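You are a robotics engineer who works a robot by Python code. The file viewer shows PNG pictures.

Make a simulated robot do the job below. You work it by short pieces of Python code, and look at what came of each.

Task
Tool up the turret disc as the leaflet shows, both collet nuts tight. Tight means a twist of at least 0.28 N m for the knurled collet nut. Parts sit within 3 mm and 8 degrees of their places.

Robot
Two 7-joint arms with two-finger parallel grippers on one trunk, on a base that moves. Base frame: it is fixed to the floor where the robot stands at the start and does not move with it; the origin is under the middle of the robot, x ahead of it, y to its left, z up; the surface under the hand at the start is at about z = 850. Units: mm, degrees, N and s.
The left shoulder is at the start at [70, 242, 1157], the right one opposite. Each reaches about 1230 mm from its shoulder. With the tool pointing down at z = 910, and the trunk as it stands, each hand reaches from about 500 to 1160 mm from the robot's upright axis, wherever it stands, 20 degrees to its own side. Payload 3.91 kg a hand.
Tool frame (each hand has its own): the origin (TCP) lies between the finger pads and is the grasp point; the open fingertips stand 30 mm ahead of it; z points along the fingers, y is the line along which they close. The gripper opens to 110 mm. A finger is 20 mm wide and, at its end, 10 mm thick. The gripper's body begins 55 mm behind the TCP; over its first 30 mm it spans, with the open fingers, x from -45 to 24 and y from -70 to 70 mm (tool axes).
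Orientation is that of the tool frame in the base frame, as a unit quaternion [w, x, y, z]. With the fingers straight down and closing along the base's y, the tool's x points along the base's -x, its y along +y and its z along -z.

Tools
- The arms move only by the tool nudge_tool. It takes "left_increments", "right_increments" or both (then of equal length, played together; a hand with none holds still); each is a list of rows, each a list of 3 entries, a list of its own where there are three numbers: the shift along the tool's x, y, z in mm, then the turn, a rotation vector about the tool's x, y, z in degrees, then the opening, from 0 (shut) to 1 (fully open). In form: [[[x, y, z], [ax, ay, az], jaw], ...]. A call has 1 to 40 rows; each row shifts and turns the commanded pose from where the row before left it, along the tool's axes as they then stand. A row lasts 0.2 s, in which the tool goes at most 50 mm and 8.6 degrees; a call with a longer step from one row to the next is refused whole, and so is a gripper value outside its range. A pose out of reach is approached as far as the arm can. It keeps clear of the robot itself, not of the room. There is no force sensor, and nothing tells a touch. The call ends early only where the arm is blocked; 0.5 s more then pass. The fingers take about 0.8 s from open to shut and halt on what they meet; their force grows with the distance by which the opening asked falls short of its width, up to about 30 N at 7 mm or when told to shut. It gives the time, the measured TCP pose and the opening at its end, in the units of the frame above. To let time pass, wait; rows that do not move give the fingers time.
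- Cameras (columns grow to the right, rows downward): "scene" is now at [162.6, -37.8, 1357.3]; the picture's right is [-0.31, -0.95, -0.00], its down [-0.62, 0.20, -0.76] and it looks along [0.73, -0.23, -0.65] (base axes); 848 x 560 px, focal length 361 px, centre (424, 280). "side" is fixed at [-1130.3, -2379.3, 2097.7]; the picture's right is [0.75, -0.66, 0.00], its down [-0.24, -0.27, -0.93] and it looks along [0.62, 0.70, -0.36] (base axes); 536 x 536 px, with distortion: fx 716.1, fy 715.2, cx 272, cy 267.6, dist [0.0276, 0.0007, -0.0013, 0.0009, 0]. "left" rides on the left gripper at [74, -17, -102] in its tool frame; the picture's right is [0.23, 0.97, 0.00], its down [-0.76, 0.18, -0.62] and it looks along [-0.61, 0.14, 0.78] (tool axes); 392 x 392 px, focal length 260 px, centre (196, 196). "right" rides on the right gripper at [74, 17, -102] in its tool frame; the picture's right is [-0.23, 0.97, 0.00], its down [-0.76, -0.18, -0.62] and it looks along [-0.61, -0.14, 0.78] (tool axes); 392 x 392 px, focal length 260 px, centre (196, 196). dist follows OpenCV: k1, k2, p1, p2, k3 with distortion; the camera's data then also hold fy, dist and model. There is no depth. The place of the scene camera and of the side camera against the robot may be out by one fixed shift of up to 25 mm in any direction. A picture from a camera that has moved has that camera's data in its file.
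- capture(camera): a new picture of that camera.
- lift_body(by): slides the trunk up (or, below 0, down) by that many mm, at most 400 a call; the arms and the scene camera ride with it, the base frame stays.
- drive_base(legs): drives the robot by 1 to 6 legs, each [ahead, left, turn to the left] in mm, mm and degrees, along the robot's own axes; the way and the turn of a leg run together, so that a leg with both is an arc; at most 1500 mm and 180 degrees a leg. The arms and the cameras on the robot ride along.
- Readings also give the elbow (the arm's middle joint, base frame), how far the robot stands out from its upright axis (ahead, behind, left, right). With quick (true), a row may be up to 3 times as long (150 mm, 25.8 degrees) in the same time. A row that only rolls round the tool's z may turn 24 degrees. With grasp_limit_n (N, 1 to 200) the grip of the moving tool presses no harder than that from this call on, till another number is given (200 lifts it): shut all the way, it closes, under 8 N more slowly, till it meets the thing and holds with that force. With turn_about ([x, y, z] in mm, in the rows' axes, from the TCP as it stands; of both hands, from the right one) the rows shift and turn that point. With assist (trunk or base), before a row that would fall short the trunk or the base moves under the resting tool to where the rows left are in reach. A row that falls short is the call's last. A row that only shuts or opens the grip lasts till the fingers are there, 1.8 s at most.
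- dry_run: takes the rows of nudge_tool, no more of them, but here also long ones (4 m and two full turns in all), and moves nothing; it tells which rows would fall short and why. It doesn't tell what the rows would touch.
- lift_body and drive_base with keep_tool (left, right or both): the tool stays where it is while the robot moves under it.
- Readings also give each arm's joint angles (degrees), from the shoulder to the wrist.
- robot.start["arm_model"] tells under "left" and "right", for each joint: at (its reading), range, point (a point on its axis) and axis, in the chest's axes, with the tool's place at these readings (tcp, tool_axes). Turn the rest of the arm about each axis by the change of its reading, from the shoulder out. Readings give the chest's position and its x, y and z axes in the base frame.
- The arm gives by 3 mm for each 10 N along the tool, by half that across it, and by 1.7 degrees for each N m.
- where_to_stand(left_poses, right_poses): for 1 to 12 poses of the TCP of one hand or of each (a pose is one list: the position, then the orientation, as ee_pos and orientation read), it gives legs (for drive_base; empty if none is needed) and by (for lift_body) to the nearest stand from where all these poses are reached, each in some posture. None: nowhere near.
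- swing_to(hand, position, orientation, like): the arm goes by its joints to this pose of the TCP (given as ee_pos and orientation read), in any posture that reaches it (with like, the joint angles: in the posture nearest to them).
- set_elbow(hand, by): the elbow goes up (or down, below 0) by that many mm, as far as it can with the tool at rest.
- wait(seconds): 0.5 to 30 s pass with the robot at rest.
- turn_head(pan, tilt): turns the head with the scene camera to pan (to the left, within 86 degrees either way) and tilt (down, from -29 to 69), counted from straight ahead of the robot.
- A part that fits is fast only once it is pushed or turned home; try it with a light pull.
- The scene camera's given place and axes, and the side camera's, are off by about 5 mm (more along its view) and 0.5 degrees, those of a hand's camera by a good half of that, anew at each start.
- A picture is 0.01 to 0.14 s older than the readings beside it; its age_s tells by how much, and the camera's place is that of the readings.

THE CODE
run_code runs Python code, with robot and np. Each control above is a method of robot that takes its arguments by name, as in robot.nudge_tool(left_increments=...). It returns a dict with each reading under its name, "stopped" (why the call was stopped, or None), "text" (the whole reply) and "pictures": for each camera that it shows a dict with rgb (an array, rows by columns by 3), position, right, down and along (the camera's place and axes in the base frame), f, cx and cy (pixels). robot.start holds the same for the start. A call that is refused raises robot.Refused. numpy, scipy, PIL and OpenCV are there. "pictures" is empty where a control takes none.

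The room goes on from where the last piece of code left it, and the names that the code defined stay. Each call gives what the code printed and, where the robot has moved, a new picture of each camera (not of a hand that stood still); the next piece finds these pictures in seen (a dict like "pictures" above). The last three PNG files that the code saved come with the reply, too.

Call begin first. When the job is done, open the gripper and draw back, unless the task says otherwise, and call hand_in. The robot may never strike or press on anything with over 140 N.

Request:
begin()

```text
The code runs in /workdir/runs/start0.
time_s: 0.0
left_ee_pos: [640.2, -6.3, 1126.2]
left_orientation: [0.0, 0.001, 1.0, 0.0]
left_opening: 110.1
left_joint angles: [87.4, 27.7, -68.1, 113.5, -84.1, 109.6, -93.7]
left_elbow: [564.5, 462.8, 1147.1]
right_ee_pos: [535.4, -554.6, 1197.1]
right_orientation: [-0.001, 0.0, 1.0, -0.001]
right_opening: 109.9
right_joint angles: [84.0, 85.9, -55.0, 118.4, -76.0, 115.3, -144.5]
right_elbow: [139.4, -778.9, 1171.9]
trunk travel left (down, up): [-602.0, 338.0]
robot x, y, heading: [4.7, 0.1, -0.2]
stands out: [689.0, 270.0, 547.0, 868.0]
chest position: [8.6, -3.8, 1156.5]
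chest axes: [[1.0, 0.0, -0.0079], [0.0, 1.0, 0.0035], [0.0079, -0.0035, 1.0]]
head pan, tilt: [-18.0, 39.8]
at 0 s; pictures: scene, right, left, side
```

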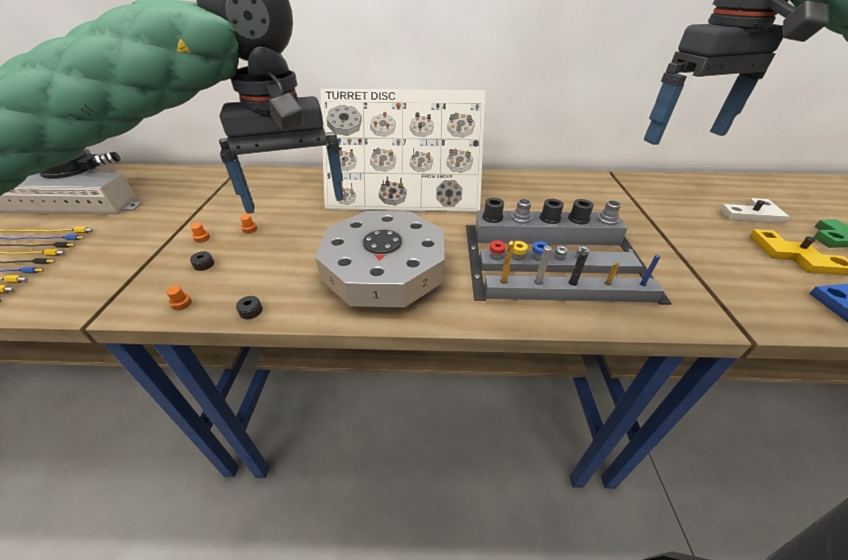

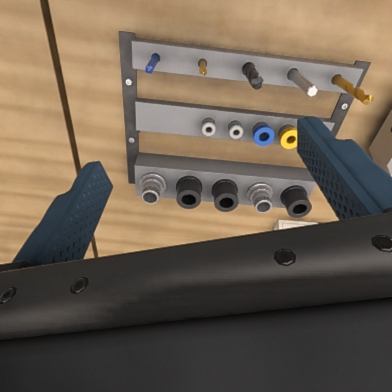

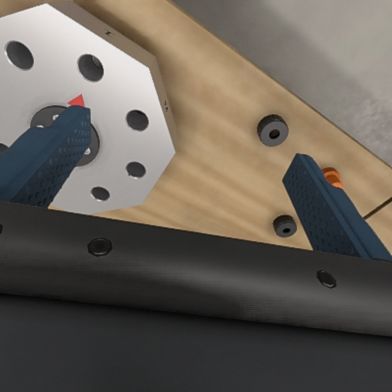

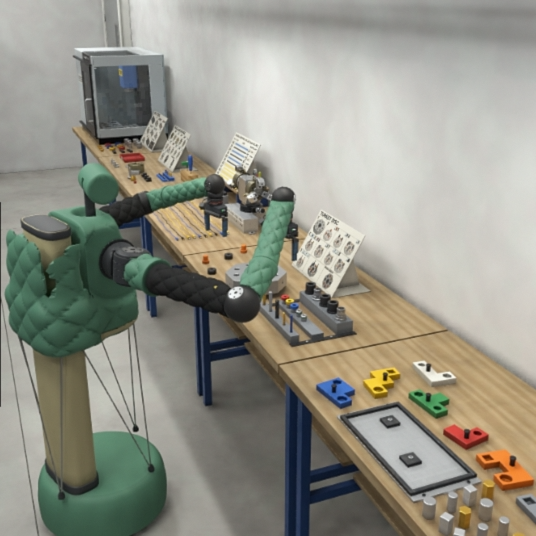

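```python
import numpy as np, cv2
from PIL import Image
s=robot.start
for k,v in s.items():
    if k not in('pictures',): print(k, v if k!='text' else '')
for k,p in s['pictures'].items():
    print(k,{a:(b if a!='rgb' else b.shape) for a,b in p.items()})
im=s['pictures']['scene']['rgb']
Image.fromarray(im[80:220,310:495]).resize((185*6,140*6),Image.LANCZOS).save('leaf.png')
Image.fromarray(im[180:330,460:690]).resize((230*5,150*5),Image.LANCZOS).save('rack.png')
```

```text
stopped None
text 
time_s 0.0
left_ee_pos [640.2, -6.3, 1126.2]
left_orientation [0.0, 0.001, 1.0, 0.0]
left_opening 110.1
left_joint angles [87.4, 27.7, -68.1, 113.5, -84.1, 109.6, -93.7]
left_elbow [564.5, 462.8, 1147.1]
right_ee_pos [535.4, -554.6, 1197.1]
right_orientation [-0.001, 0.0, 1.0, -0.001]
right_opening 109.9
right_joint angles [84.0, 85.9, -55.0, 118.4, -76.0, 115.3, -144.5]
right_elbow [139.4, -778.9, 1171.9]
trunk travel left (down, up) [-602.0, 338.0]
robot x, y, heading [4.7, 0.1, -0.2]
stands out [689.0, 270.0, 547.0, 868.0]
chest position [8.6, -3.8, 1156.5]
chest axes [[1.0, 0.0, -0.0079], [0.0, 1.0, 0.0035], [0.0079, -0.0035, 1.0]]
head pan, tilt [-18.0, 39.8]
arm_model {'left': {'at': [87.42, 27.71, -68.15, 113.48, -84.11, 109.64, -93.74], 'range': [[-66.0, 170.0], [-23.0, 147.0], [-147.0, 147.0], [2.0, 144.0], [-164.0, 164.0], [-115.0, 115.0], [-172.0, 172.0]], 'point': [[60.9, 159.9, 0.7], [60.9, 246.5, 0.4], [204.4, 321.9, -5.2], [555.9, 467.4, -5.0], [601.5, 321.3, 53.9], [620.4, 3.0, 170.3], [621.3, 2.7, 115.3]], 'axis': [[0.0, -1.0, 0.0035], [0.0372, 0.0035, 0.9993], [-0.8847, -0.4649, 0.0346], [0.1384, -0.3328, -0.9328], [-0.0558, 0.9377, -0.3428], [0.9978, 0.0648, 0.0149], [-0.0153, 0.0063, 0.9999]], 'slides': [False, False, False, False, False, False, False], 'tcp':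 [623.3, 1.8, -19.7], 'tool_axes': [[-0.9999, 0.0004, -0.0153], [0.0005, 1.0, -0.0062], [0.0153, -0.0063, -0.9999]]}, 'right': {'at': [84.02, 85.88, -54.97, 118.38, -76.02, 115.32, -144.54], 'range': [[-66.0, 170.0], [-23.0, 147.0], [-147.0, 147.0], [2.0, 144.0], [-164.0, 164.0], [-115.0, 115.0], [-172.0, 172.0]], 'point': [[60.9, -151.9, 1.8], [60.9, -238.5, 2.1], [72.5, -400.3, 1.5], [131.7, -775.7, 18.5], [266.0, -722.9, 96.5], [513.8, -543.9, 244.2], [514.6, -544.3, 189.2]], 'axis': [[0.0, -1.0, 0.0035], [-0.0963, -0.0034, -0.9953], [0.0714, -0.9974, -0.0035], [-0.491, -0.0382, 0.8703], [0.7299, 0.5273, 0.4349], [-0.5801, 0.8144, -0.014], [0.0146, -0.0067, -0.9999]], 'slides': [False, False, False, False, False, False, False], 'tcp': [516.5, -545.2, 54.2], 'tool_axes': [[-0.9999, -0.0001, -0.0146], [0.0, 1.0, -0.0067], [0.0146, -0.0067, -0.9999]]}}
scene {'position': array([ 162.6,  -37.8, 1357.3]), 'right': array([-3.084e-01, -9.512e-01, -9.000e-04]), 'down': array([-0.6152,  0.2002, -0.7625]), 'along': array([ 0.7255, -0.2346, -0.647 ]), 'f': 360.7, 'cx': 424.0, 'cy': 280.0, 'age_s': 0.037, 'rgb': (560, 848, 3)}
right {'position': array([ 462. , -537.5, 1301.3]), 'right': array([ 2.282e-01,  9.736e-01, -9.000e-04]), 'down': array([ 0.7625, -0.1781,  0.6219]), 'along': array([ 0.6054, -0.1426, -0.7831]), 'f': 260.3, 'cx': 196.0, 'cy': 196.0, 'age_s': 0.024, 'rgb': (392, 392, 3)}
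left {'position': array([ 566.2,  -23.5, 1229.5]), 'right': array([-2.269e-01,  9.739e-01, -7.000e-04]), 'down': array([0.7631, 0.1784, 0.6211]), 'along': array([ 0.605 ,  0.1404, -0.7837]), 'f': 260.3, 'cx': 196.0, 'cy': 196.0, 'age_s': 0.047, 'rgb': (392, 392, 3)}
side {'position': array([-1130.3, -2379.3,  2097.7]), 'right': array([ 0.7472, -0.6647,  0.    ]), 'down': array([-0.2415, -0.2714, -0.9317]), 'along': array([ 0.6192,  0.6961, -0.3633]), 'f': 716.1, 'cx': 272.0, 'cy': 267.6, 'fy': 715.2, 'dist': array([ 0.0276,  0.0007, -0.0013,  0.0009,  0.    ]), 'model': 'radial', 'age_s': 0.049, 'rgb': (536, 536, 3)}
at 0 s; pictures: leaf.png, rack.png
```

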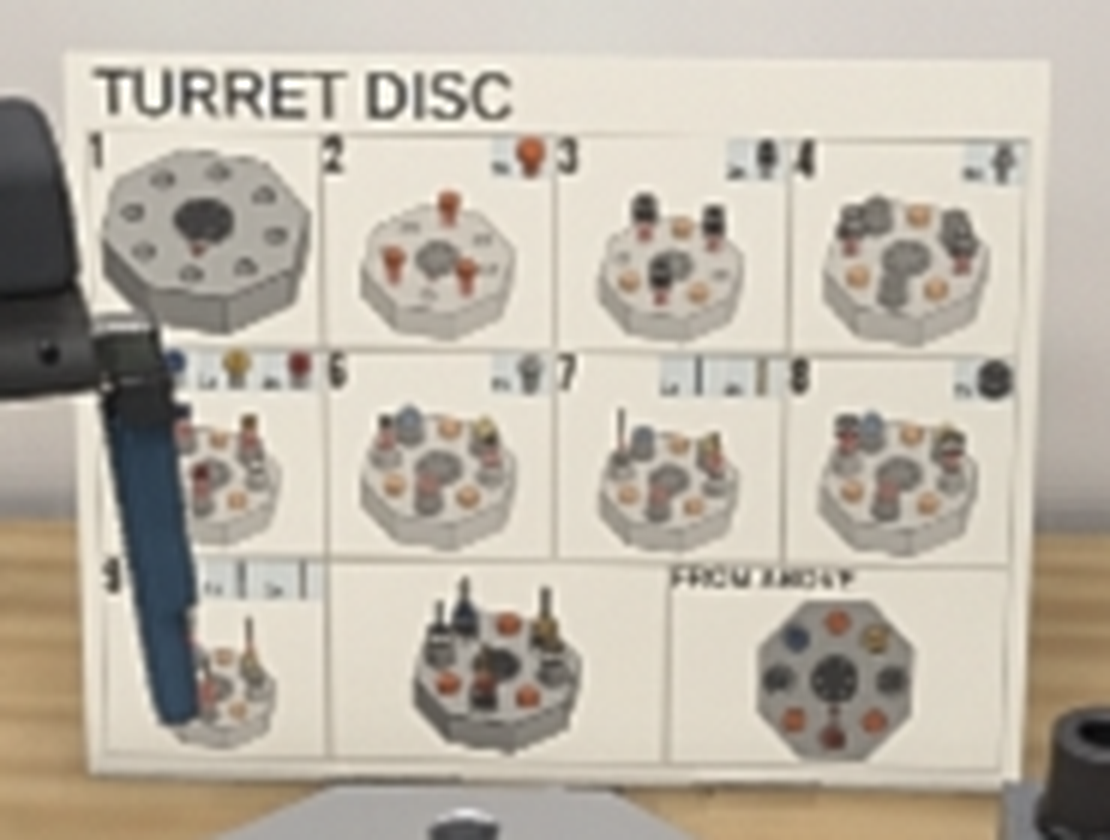

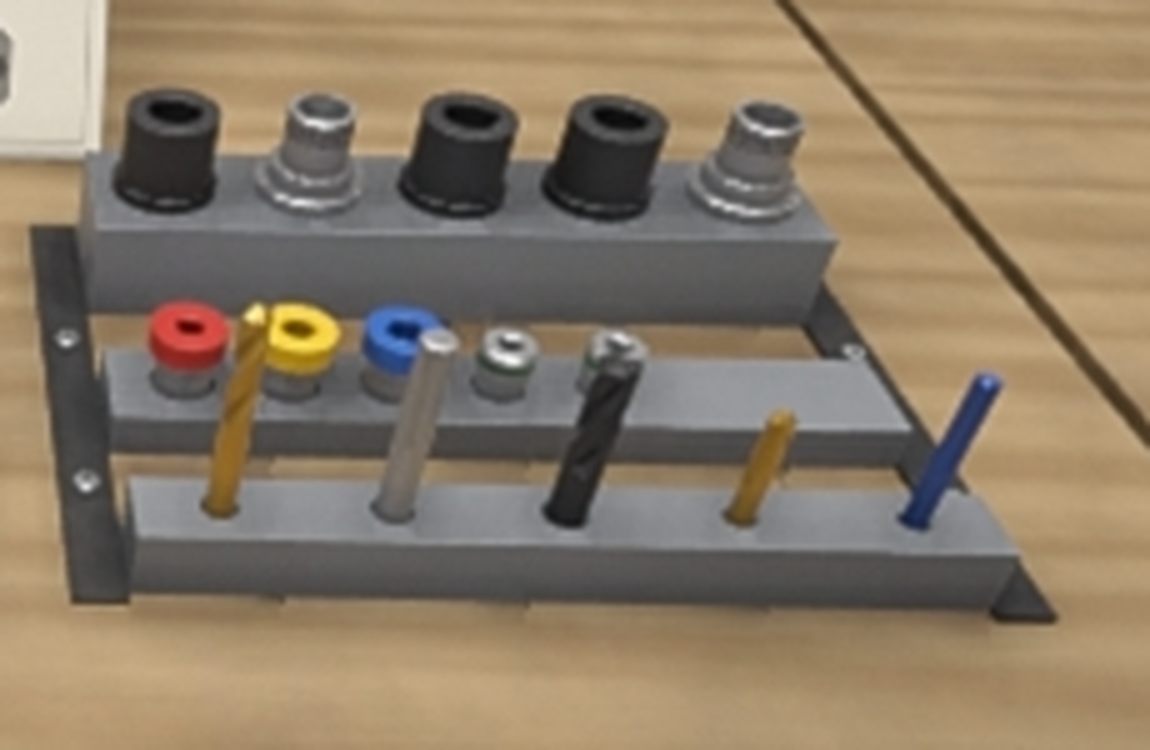

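```python
from scipy.spatial.transform import Rotation as Rot, Slerp
import pickle, os
np.set_printoptions(precision=2,suppress=True,linewidth=160)
def q2R(q): return Rot.from_quat([q[1],q[2],q[3],q[0]]).as_matrix()
def R2q(R):
    q=Rot.from_matrix(R).as_quat(); return [q[3],q[0],q[1],q[2]]
def ray(p,u,v):
    d=p['along']+p['right']*(u-p['cx'])/p['f']+p['down']*(v-p['cy'])/p['f']
    return np.array(p['position'],float),d/np.linalg.norm(d)
def onz(p,u,v,z):
    o,d=ray(p,u,v); return o+d*(z-o[2])/d[2]
def proj(p,X):
    X=np.asarray(X,float)-p['position']
    z=X@p['along']; return np.stack([p['cx']+p['f']*(X@p['right'])/z,p['cy']+p['f']*(X@p['down'])/z],-1)
def tri(obs):
    A=np.zeros((3,3));b=np.zeros(3)
    for p,u,v in obs:
        o,d=ray(p,u,v);M=np.eye(3)-np.outer(d,d);A+=M;b+=M@o
    X=np.linalg.solve(A,b)
    return X,[proj(p,X)-[u,v] for p,u,v in obs]
P=s['pictures'];sc=P['scene']
for n,u,v,z in [('leafBL',325,209,850),('leafBR',480,211,850),('disc',382,241,900),('plug1',248,226,860),('plug2',200,235,860),('plug3',178,300,860),('nut1',202,260,860),('nut2',248,306,860),('tableFL',85,330,850),('tableFR',752,346,850),('rackFL',474,300,850),('rackFR',671,304,850),('rackBL',466,225,850),('back',400,168,850)]:
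    print(n,onz(sc,u,v,z))
print(tri([(sc,248,302),(P['left'],274,131)]))
print(tri([(sc,379,271),(P['left'],90,67)]))
print(tri([(sc,614,204),(P['right'],150,197)]))
print(tri([(sc,657,256),(P['right'],149,69)]))
```

```text
leafBL [1113.79  -51.01  850.  ]
leafBR [ 967.46 -463.43  850.  ]
disc [ 833.36 -155.67  900.  ]
plug1 [1066.84  148.6   860.  ]
plug2 [1059.01  260.89  860.  ]
plug3 [813.75 269.26 860.  ]
nut1 [944.09 241.84 860.  ]
nut2 [752.13 135.14 860.  ]
tableFL [790.15 425.83 850.  ]
tableFR [ 376.83 -722.67  850.  ]
rackFL [ 639.9  -299.29  850.  ]
rackFR [ 506.48 -671.71  850.  ]
rackBL [ 911.26 -397.02  850.  ]
back [1321.52 -326.55  850.  ]
(array([678.34, 106.29, 928.62]), [array([3.32, 0.44]), array([3.82, 1.8 ])])
(array([ 643.23, -109.33,  968.65]), [array([-1.68,  1.01]), array([-3.89, -0.12])])
(array([ 719.62, -673.63,  958.58]), [array([2.69, 2.22]), array([2.92, 3.43])])
(array([ 527.18, -605.  ,  967.09]), [array([4.18, 1.63]), array([4.67, 4.62])])
at 0 s; pictures: none, as the robot has not moved
```

```python
ST={'last':robot.start}
CMD={h:[np.array(s[h+'_ee_pos'],float),q2R(s[h+'_orientation']),1.0] for h in('left','right')}
LOG=[]
def upd(r):
    ST['last']=r; return r
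def meas(h,r=None):
    r=r or ST['last']; return np.array(r[h+'_ee_pos'],float),q2R(r[h+'_orientation'])
def sync(h):
    p,R=meas(h); CMD[h][0]=p; CMD[h][1]=R
def Rz(a): return Rot.from_euler('z',a,degrees=True).as_matrix()
def Ry(a): return Rot.from_euler('y',a,degrees=True).as_matrix()
def Rx(a): return Rot.from_euler('x',a,degrees=True).as_matrix()
R0=np.diag([-1.,1,-1])
def Rd(yaw=0,pitch=0,roll=0):
    # fingers down, yaw about base z; pitch>0 leans the fingertips forward
    return Rz(yaw)@Ry(-pitch)@Rx(roll)@R0
def rows_to(p0,Ra,p1,Rb,jaw,v=30,w=7,nmin=1):
    rv=Rot.from_matrix(Ra.T@Rb).as_rotvec(degrees=True)
    n=max(nmin,int(np.ceil(np.linalg.norm(p1-p0)/v-1e-9)),int(np.ceil(np.linalg.norm(rv)/w-1e-9)))
    rows=[];R=Ra.copy();dR=Rot.from_rotvec(rv/n,degrees=True).as_matrix()
    for i in range(n):
        rows.append([(R.T@(p1-p0)/n).tolist(),(rv/n).tolist(),float(jaw)]);R=R@dR
    return rows
def rep(h,r=None):
    r=r or ST['last'];p,R=meas(h,r)
    e=Rot.from_matrix(R@CMD[h][1].T).as_rotvec(degrees=True)
    print(h,'t',r.get('time_s'),'pos',p,'err',p-CMD[h][0],'rot',e,'open',r[h+'_opening'],'J',r[h+'_joint angles'],'stop',r['stopped'])
def move(h,p=None,R=None,jaw=None,v=30,w=7,nmin=1,show=True,**kw):
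    p0,Ra,j0=CMD[h]
    p=p0.copy() if p is None else np.array(p,float); R=Ra.copy() if R is None else R; jaw=j0 if jaw is None else jaw
    rows=rows_to(p0,Ra,p,R,jaw,v,w,nmin)
    for i in range(0,len(rows),40):
        r=upd(robot.nudge_tool(**{h+'_increments':rows[i:i+40]},**kw))
        if r['stopped']:
            print('STOPPED',r['stopped']); print(r['text']); CMD[h][2]=jaw; sync(h); raise RuntimeError('stopped')
    CMD[h]=[p,R,jaw]
    if show: rep(h)
    return r
def dry(h,p,R):
    p0,Ra,j0=CMD[h]
    rows=rows_to(p0,Ra,np.array(p,float),R,j0,60,10)
    return robot.dry_run(**{h+'_increments':rows})['text']
PICS={}
def cap(c,name=None):
    r=robot.capture(camera=c); p=r['pictures'][c]
    if c in('left','right'):
        try: p['tcp']=meas(c,r)
        except Exception: p['tcp']=meas(c)
    if name: PICS[name]=p
    return p
def save(p,fn,box=None,k=2):
    im=p['rgb'] if isinstance(p,dict) else p
    if box: im=im[max(0,int(box[1])):int(box[3]),max(0,int(box[0])):int(box[2])]
    Image.fromarray(im).resize((int(im.shape[1]*k),int(im.shape[0]*k)),Image.BICUBIC).save(fn)
a=cap('left','L0')
r=robot.capture(camera='left');print(r.keys(),r['text'])
r=move('left',[640,-120,1150],Rd(0))
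print(r['text'])
b=cap('left','L1')
save(a,'a.png',k=2.5);save(b,'b.png',k=2.5)
```

```text
dict_keys(['stopped', 'text', 'taken', 'pictures']) taken
left t 2.0 pos [ 640.8 -117.1 1150.4] err [0.8 2.9 0.4] rot [ 0.11  0.11 -0.11] open 110.1 J [98.5, 18.1, -78.4, 105.4, -78.6, 101.2, -90.8] stop None
time_s: 2.0
left_ee_pos: [640.8, -117.1, 1150.4]
left_orientation: [-0.001, 0.001, 1.0, 0.001]
left_opening: 110.1
left_joint angles: [98.5, 18.1, -78.4, 105.4, -78.6, 101.2, -90.8]
left_elbow: [588.3, 374.0, 1241.8]
right_ee_pos: [535.1, -554.6, 1196.8]
right_orientation: [-0.001, 0.0, 1.0, 0.0]
right_opening: 109.9
right_joint angles: [83.7, 85.7, -54.4, 118.4, -75.9, 115.6, -144.3]
right_elbow: [140.4, -780.9, 1169.5]
left joints allow a turn about the tool's z of: [80.0, -310.0]
trunk travel left (down, up): [-602.0, 338.0]
robot x, y, heading: [4.7, 0.1, -0.2]
stands out: [705.0, 270.0, 447.0, 869.0]
chest position: [8.6, -5.7, 1155.4]
chest axes: [[1.0, -0.0001, -0.0079], [0.0001, 1.0, 0.0043], [0.0079, -0.0043, 1.0]]
head pan, tilt: [-18.0, 39.8]
at 2 s; pictures: scene, left, side, a.png, b.png
```

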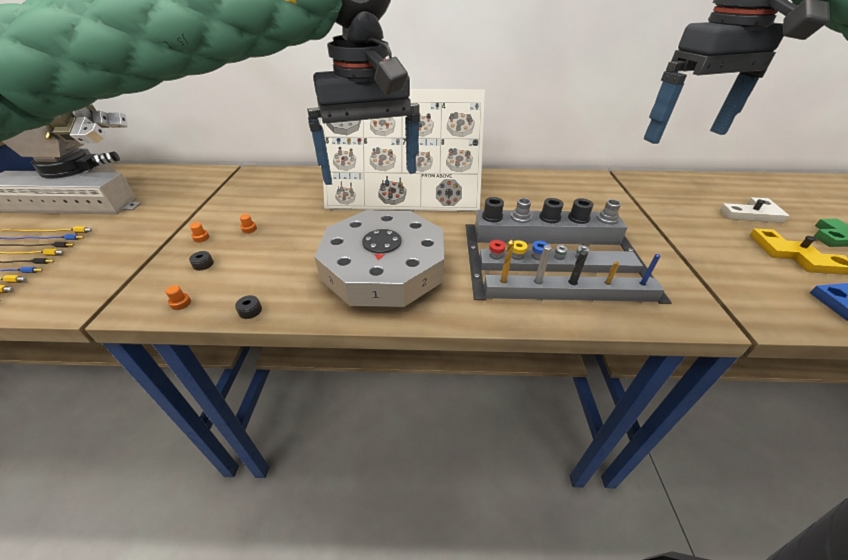

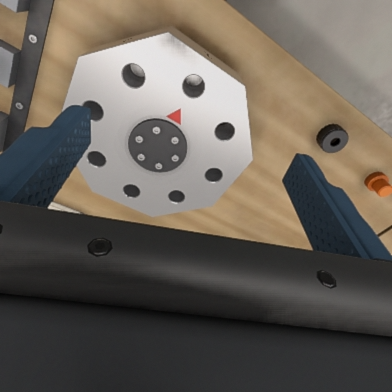

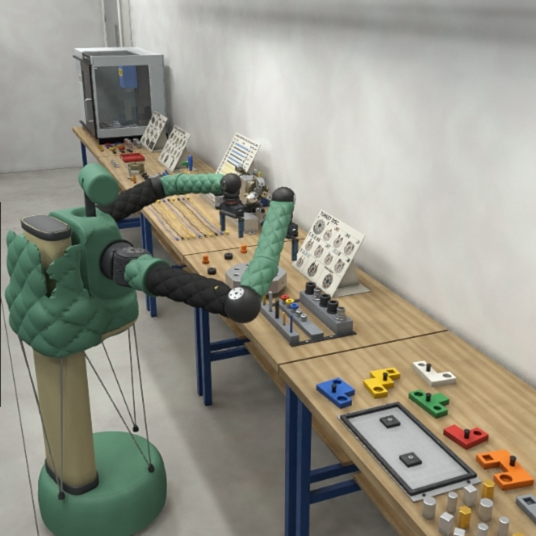

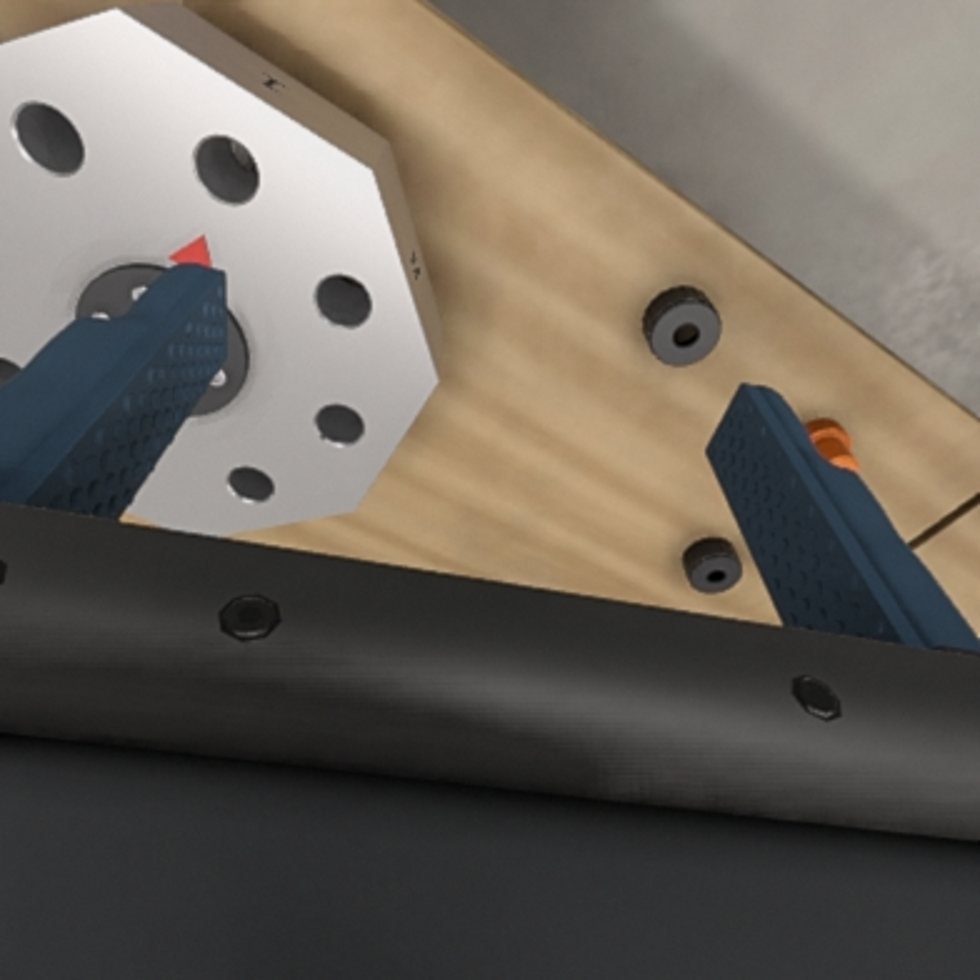

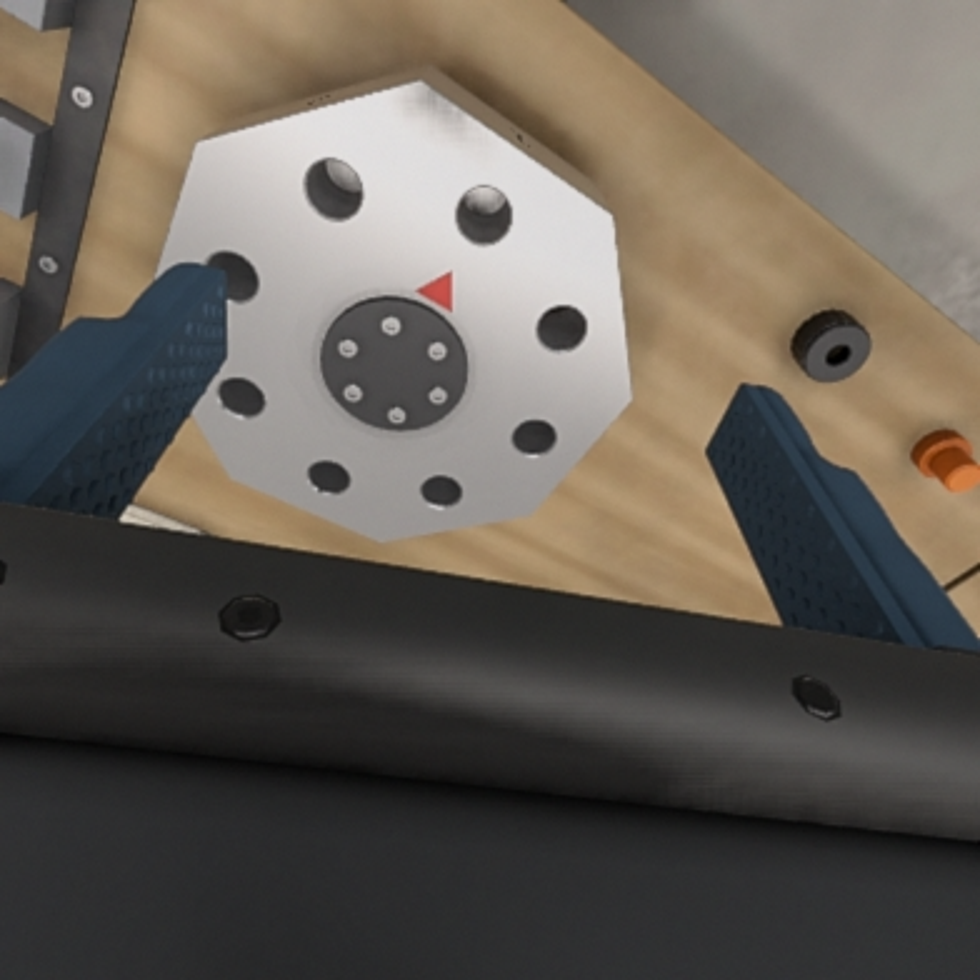

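```python
k=2.5
for n,(u0,v0),(u1,v1) in [('h1',(227,169),(484,214)),('h2',(48,138),(334,188)),('h8',(343,300),(562,328)),('h7',(339,424),(534,437)),('h6',(250,484),(441,491)),('nut',(686,334),(838,354)),('tri',(204,236),(452,271)),('c',(373,169),(612,215))]:
    print(n,tri([(a,u0/k,v0/k),(b,u1/k,v1/k)]))
print(a['position'],b['position'])
sc1=seen['scene'];print(sc1['position'],sc1['along'])
for z in (880,900,920): print(z,onz(sc1,325,209,z),onz(sc1,480,211,z),onz(sc1,378,271,z+50))
```

```text
h1 (array([ 652.88, -115.44,  935.86]), [array([-0.02,  0.37]), array([ 0.03, -0.34])])
h2 (array([ 656.49, -183.98,  938.72]), [array([0.  , 0.29]), array([ 0.  , -0.29])])
h8 (array([698.69, -63.53, 936.06]), [array([-0.05,  0.52]), array([ 0.06, -0.47])])
h7 (array([768.09, -59.47, 935.61]), [array([-0.02,  0.26]), array([ 0.01, -0.23])])
h6 (array([ 819.52, -105.33,  936.57]), [array([-0.01,  0.14]), array([-0.  , -0.13])])
nut (array([699.85, 123.51, 879.18]), [array([-0.12,  0.54]), array([ 0.12, -0.47])])
tri (array([ 681.88, -124.93,  938.27]), [array([-0.02,  0.13]), array([ 0.  , -0.14])])
c (array([639.94, -56.74, 934.07]), [array([-0.09,  0.73]), array([ 0.13, -0.64])])
[ 566.2  -23.5 1229.5] [ 567.1 -133.  1253.5]
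[ 162.6  -38.9 1355.9] [ 0.73 -0.23 -0.65]
880 [1054.8   -51.04  880.  ] [ 917.01 -437.65  880.  ] [ 691.68 -118.87  930.  ]
900 [1017.31  -50.53  900.  ] [ 885.31 -420.9   900.  ] [ 666.83 -115.11  950.  ]
920 [979.81 -50.02 920.  ] [ 853.6  -404.14  920.  ] [ 641.99 -111.36  970.  ]
at 2 s; pictures: none, as the robot has not moved
```

```python
print(dry('left',[800,-150,1150],Rd(-20,55)))
r=move('left',[800,-150,1150],Rd(-20,55))
a=cap('left','L2')
save(np.rot90(a['rgb'],2),'a.png',k=2.5)
```

```text
every row is in reach
left t 4.4 pos [ 799.2 -148.3 1149.5] err [-0.8  1.7 -0.5] rot [-0.06 -0.15  0.11] open 110.1 J [98.3, 21.4, -87.6, 108.1, -133.5, 73.0, -105.7] stop None
at 4 s; pictures: scene, left, side, a.png
```

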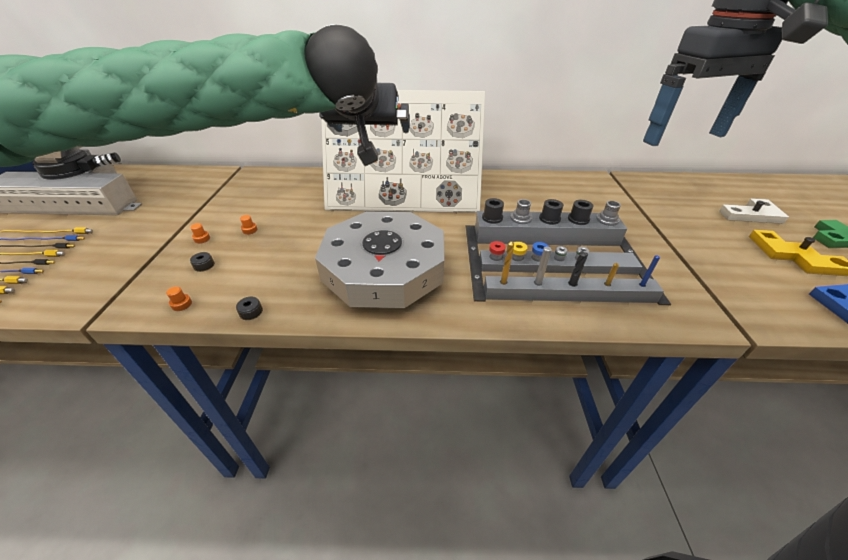

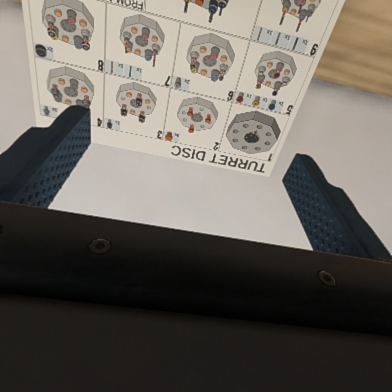

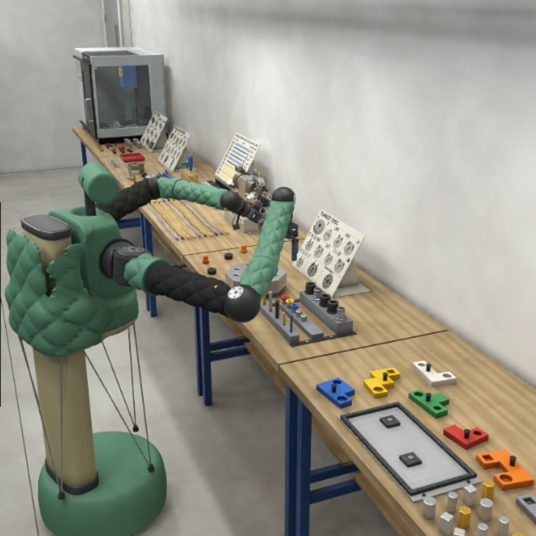

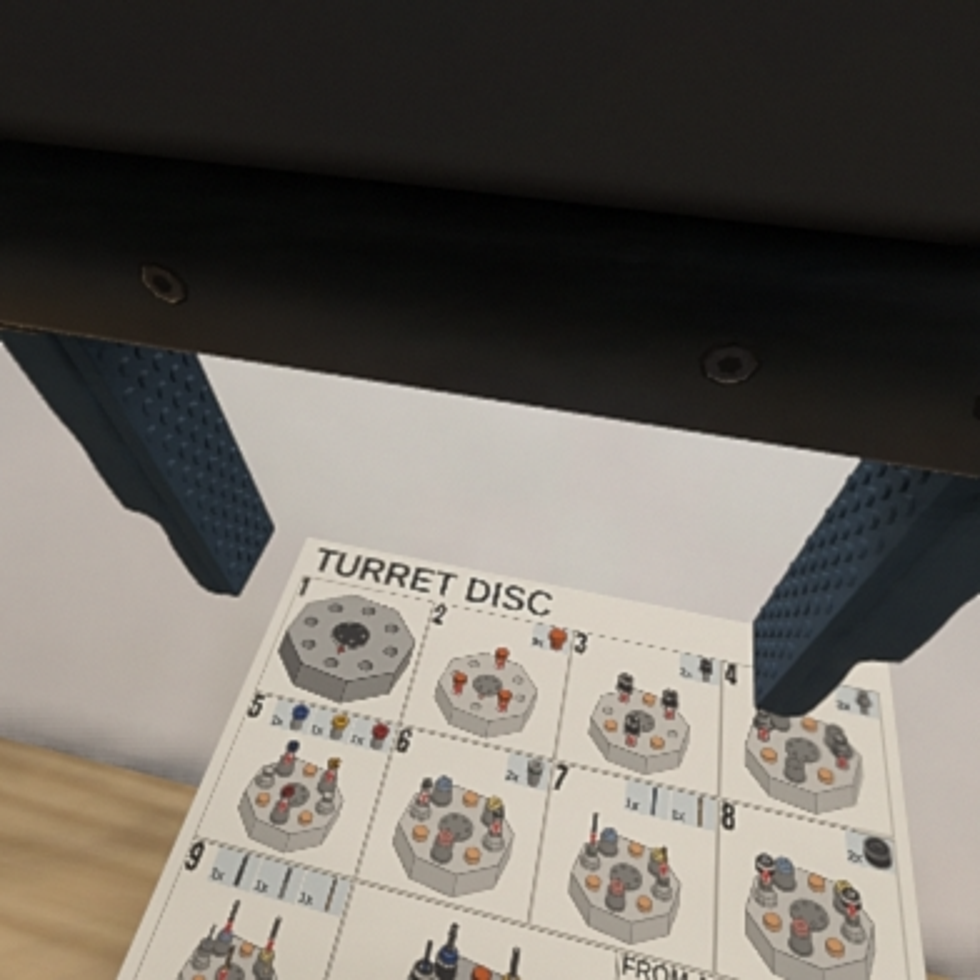

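```python
r=move('left',[810,-230,1080],Rd(-12,48))
b=cap('left','L3')
save(np.rot90(b['rgb'],2),'b.png',k=2.5)
```

```text
left t 5.7 pos [ 808.8 -227.  1083. ] err [-1.2  3.   3. ] rot [-0.18 -0.16  0.24] open 110.1 J [95.7, 10.6, -90.1, 98.6, -132.1, 79.5, -99.1] stop None
at 6 s; pictures: scene, left, side, b.png
```

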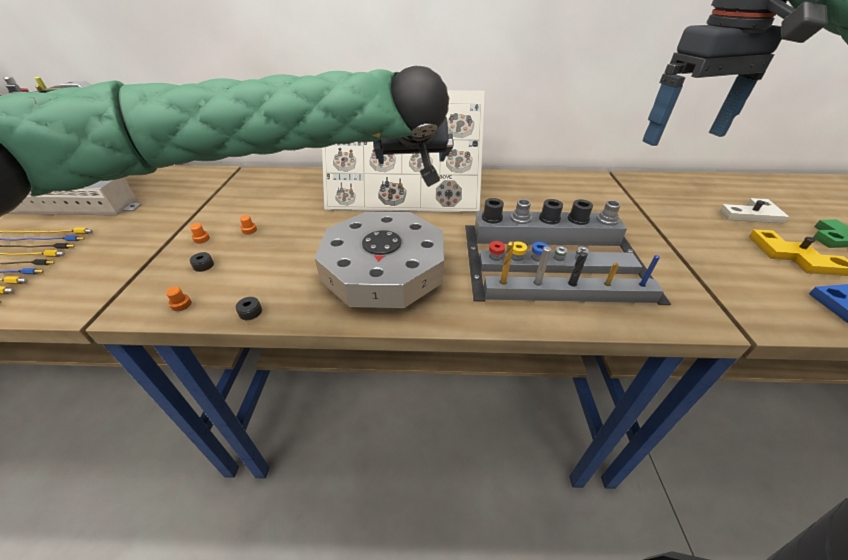

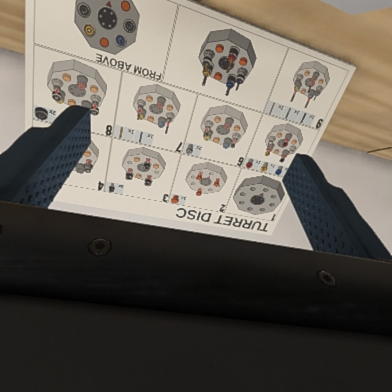

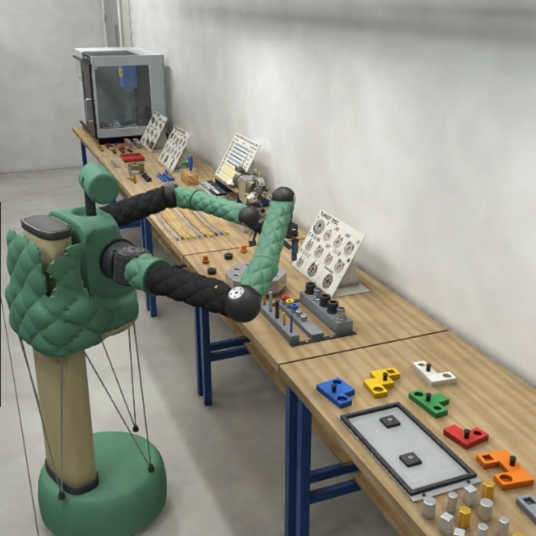

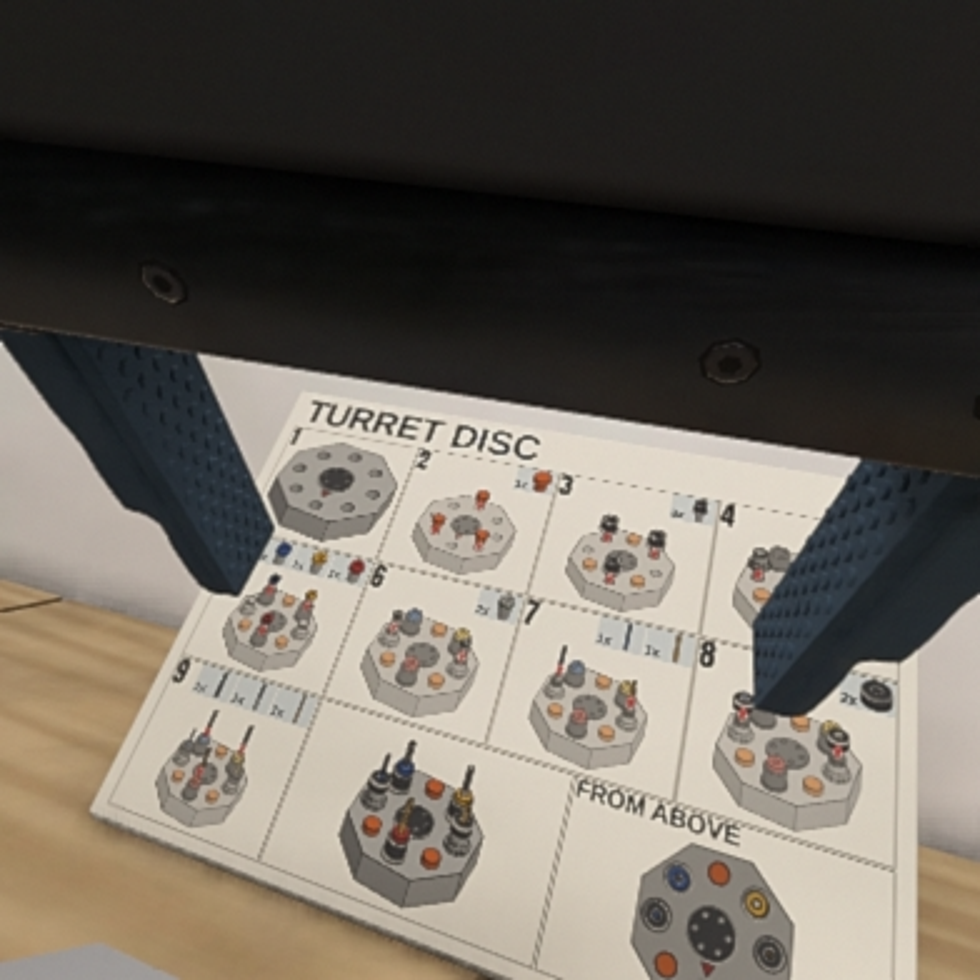

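```python
def ur(u,v,k=2.5): return (392-u/k,392-v/k)
pts=[]
for n,A,B in [('TL',(309,538),(302,392)),('hub1',(350,635),(336,481)),('plugicon',(557,636),(542,481)),('nuticon',(878,852),(876,694)),('red',(381,731),(357,567)),('c9',(186,841),(172,657)),('hub7',(626,877),(590,707)),('hub6',(455,829),(422,655)),('hub8',(805,915),(787,753))]:
    X,e=tri([(a,*ur(*A)),(b,*ur(*B))]);pts.append(X);print(n,X,e)
pts=np.array(pts);c=pts.mean(0);U,S,Vt=np.linalg.svd(pts-c);nL=Vt[2]*(-np.sign(Vt[2][0]));print(c,nL,S)
def onplane(p,u,v,c,n):
    o,d=ray(p,u,v);return o+d*((c-o)@n)/(d@n)
print(onplane(b,*ur(90,810),c,nL))
cL=c
```

```text
TL [1181.32  -97.15 1109.95] [array([-0.13,  0.16]), array([ 0.16, -0.2 ])]
hub1 [1140.24 -139.28 1051.77] [array([-0.21,  0.28]), array([ 0.25, -0.3 ])]
plugicon [1110.18 -277.86 1077.72] [array([-0.17,  0.21]), array([ 0.22, -0.25])]
nuticon [ 995.36 -450.76 1003.45] [array([-0.57,  0.67]), array([ 0.74, -0.72])]
red [1096.58 -168.33 1003.7 ] [array([-0.21,  0.32]), array([ 0.26, -0.32])]
c9 [1080.92  -67.94  933.84] [array([-0.1 ,  0.17]), array([ 0.14, -0.17])]
hub7 [1025.04 -314.12  962.87] [array([-0.34,  0.66]), array([ 0.45, -0.64])]
hub6 [1058.11 -218.37  965.79] [array([-0.46,  0.81]), array([ 0.55, -0.74])]
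hub8 [1000.47 -414.02  963.09] [array([-0.67,  1.11]), array([ 0.89, -1.1 ])]
[1076.47 -238.65 1008.02] [-0.82  0.26  0.51] [416.45 185.15  12.64]
[1041.97  -50.09  855.76]
at 6 s; pictures: none, as the robot has not moved
```

```python
r=move('left',[700,100,1180],Rd(0,20))
r=upd(robot.drive_base(legs=[[15,55,0],[0,0,-19]]))
print(r['text'])
sync('left');sync('right')
```

```text
left t 9.1 pos [ 701.5   98.6 1182. ] err [ 1.5 -1.4  2. ] rot [ 0.07 -0.04  0.25] open 110.1 J [100.7, 41.1, -78.3, 116.8, -94.2, 98.0, -105.1] stop None
time_s: 11.8
left_ee_pos: [708.5, -78.4, 1182.4]
left_orientation: [0.173, 0.161, 0.971, -0.029]
left_opening: 110.1
left_joint angles: [100.7, 41.1, -78.3, 116.8, -94.2, 98.0, -105.1]
left_elbow: [664.3, 436.6, 1245.3]
right_ee_pos: [340.5, -641.7, 1198.6]
right_orientation: [0.0, 0.165, 0.986, 0.001]
right_opening: 109.9
right_joint angles: [83.4, 85.9, -54.6, 118.3, -76.1, 115.2, -144.6]
right_elbow: [-110.4, -727.3, 1171.9]
trunk travel left (down, up): [-603.0, 337.0]
robot x, y, heading: [11.7, 54.4, -19.2]
stands out: [723.0, 270.0, 653.0, 867.0]
chest position: [21.4, 48.7, 1157.4]
chest axes: [[0.9452, -0.3265, -0.0075], [0.3265, 0.9452, 0.0026], [0.0063, -0.0049, 1.0]]
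head pan, tilt: [-18.0, 39.8]
at 12 s; pictures: scene, right, left, side
```

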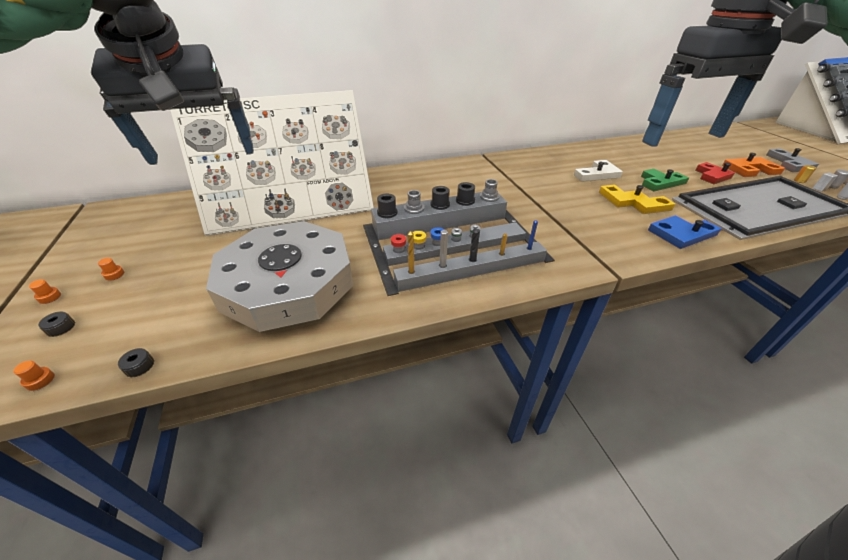

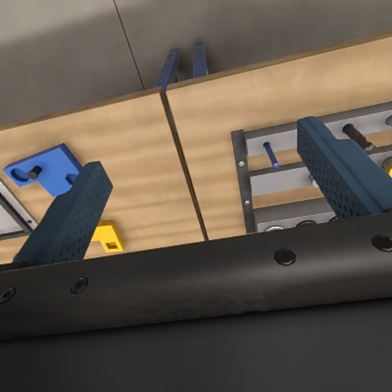

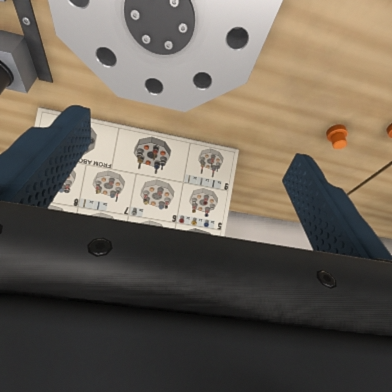

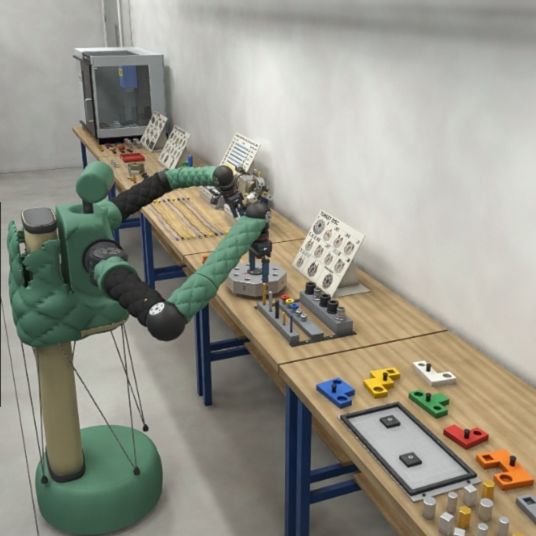

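```python
upd(robot.turn_head(pan=0,tilt=35))
TL=np.array([1181.32,-97.15,1109.95]);TL=TL-nL*((TL-cL)@nL)
ex=np.cross([0,0,1.],nL);ex/=np.linalg.norm(ex);ey=np.cross(ex,nL);print(ex,ey)
YAW=-19.0
def rect(p,x0,y0,x1,y1,k=6):
    xs=np.arange(x0,x1,1/k);ys=np.arange(y0,y1,1/k);X,Y=np.meshgrid(xs,ys)
    W=TL+X[...,None]*ex+Y[...,None]*ey
    uv=proj(p,W).astype(np.float32)
    return cv2.remap(p['rgb'],uv[...,0],uv[...,1],cv2.INTER_CUBIC)
CAMP={'left':np.array([74,-17,-102.]),'right':np.array([74,17,-102.])}
def leafpose(x,y,pitch,clear=35,h='left'):
    R=Rd(-17.5,pitch);T=TL+x*ex+y*ey
    d=R@np.array([-0.30,0.07 if h=='left' else -0.07,1.0]);d/=np.linalg.norm(d)
    for L in np.arange(120,400,1.):
        tcp=T-d*L-R@CAMP[h]
        tips=[tcp+R@np.array([sx*10,sy*65,30]) for sx in(-1,1) for sy in(-1,1)]
        if min((t-cL)@nL for t in tips)>clear:break
    return tcp,R,L
LP=[]
for x,y,pt in [(105,75,45),(210,75,45),(320,75,45),(320,165,40),(210,165,40),(80,165,40),(70,245,32),(190,245,32),(330,245,32)]:
    tcp,R,L=leafpose(x,y,pt);LP.append((x,y,tcp,R));print(x,y,tcp,L,tcp+R@CAMP['left'],dry('left',tcp,R))
```

```text
[-0.3  -0.95  0.  ] [-0.49  0.16 -0.86]
105 75 [1080.56 -170.48 1111.55] 185.0 [ 956.76 -149.27 1131.35] every row is in reach
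210 75 [1048.59 -270.5  1111.55] 185.0 [ 924.79 -249.29 1131.35] every row is in reach
320 75 [1015.1  -375.27 1111.55] 185.0 [ 891.3  -354.06 1131.35] every row is in reach
320 165 [ 973.89 -362.37 1039.39] 189.0 [ 852.18 -341.82 1069.96] every row is in reach
210 165 [1007.38 -257.59 1039.39] 189.0 [ 885.68 -237.04 1069.96] every row is in reach
80 165 [1046.96 -133.76 1039.39] 189.0 [ 925.26 -113.21 1069.96] every row is in reach
70 245 [1016.75 -114.    978.73] 195.0 [ 900.24  -95.09 1026.02] every row is in reach
190 245 [ 980.21 -228.31  978.73] 195.0 [ 863.7  -209.39 1026.02] every row is in reach
330 245 [ 937.58 -361.66  978.73] 195.0 [ 821.07 -342.75 1026.02] every row is in reach
at 13 s; pictures: scene, side
```

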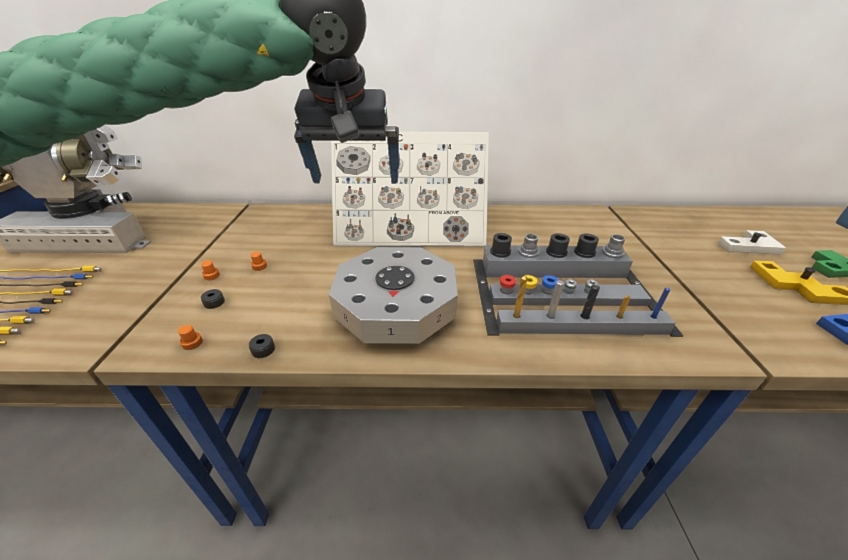

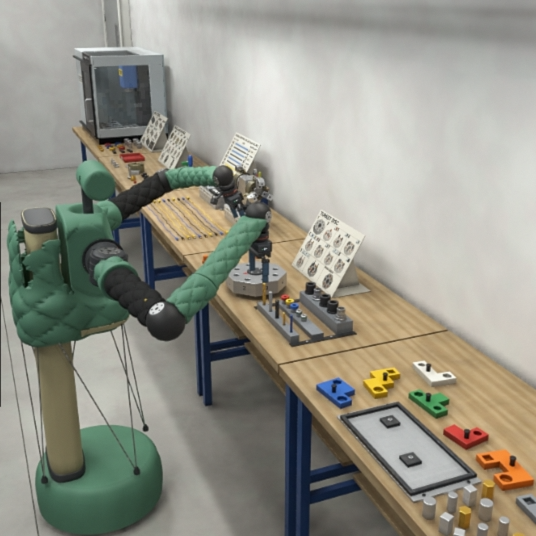

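```python
LF=[]
move('left',LP[0][2]+nL*60,LP[0][3])
for i in range(3):
    x,y,tcp,R=LP[i];move('left',tcp,R);p=cap('left');LF.append(p)
    Image.fromarray(rect(p,x-100,y-55,x+100,y+55,7)).save(f'l{i}.png')
```

```text
left t 16.0 pos [1032.2 -152.7 1140.8] err [ 0.8   2.07 -1.35] rot [ 0.25 -0.02  0.04] open 110.1 J [94.8, 31.6, -83.7, 82.4, -123.8, 71.8, -124.2] stop None
left t 16.8 pos [1082.6 -171.1 1112.2] err [ 2.04 -0.62  0.65] rot [ 0.31  0.08 -0.07] open 110.1 J [93.1, 27.9, -84.3, 73.5, -123.9, 67.4, -128.0] stop None
left t 18.1 pos [1048.4 -271.8 1112.1] err [-0.19 -1.3   0.55] rot [ 0.36 -0.04  0.09] open 110.1 J [93.8, 19.2, -85.4, 69.0, -125.4, 69.2, -123.6] stop None
left t 19.4 pos [1016.9 -374.9 1111.2] err [ 1.8   0.37 -0.35] rot [ 0.19 -0.01 -0.1 ] open 110.1 J [94.5, 9.2, -86.4, 61.2, -126.0, 69.7, -121.2] stop None
at 19 s; pictures: scene, left, side, l0.png, l1.png, l2.png
```

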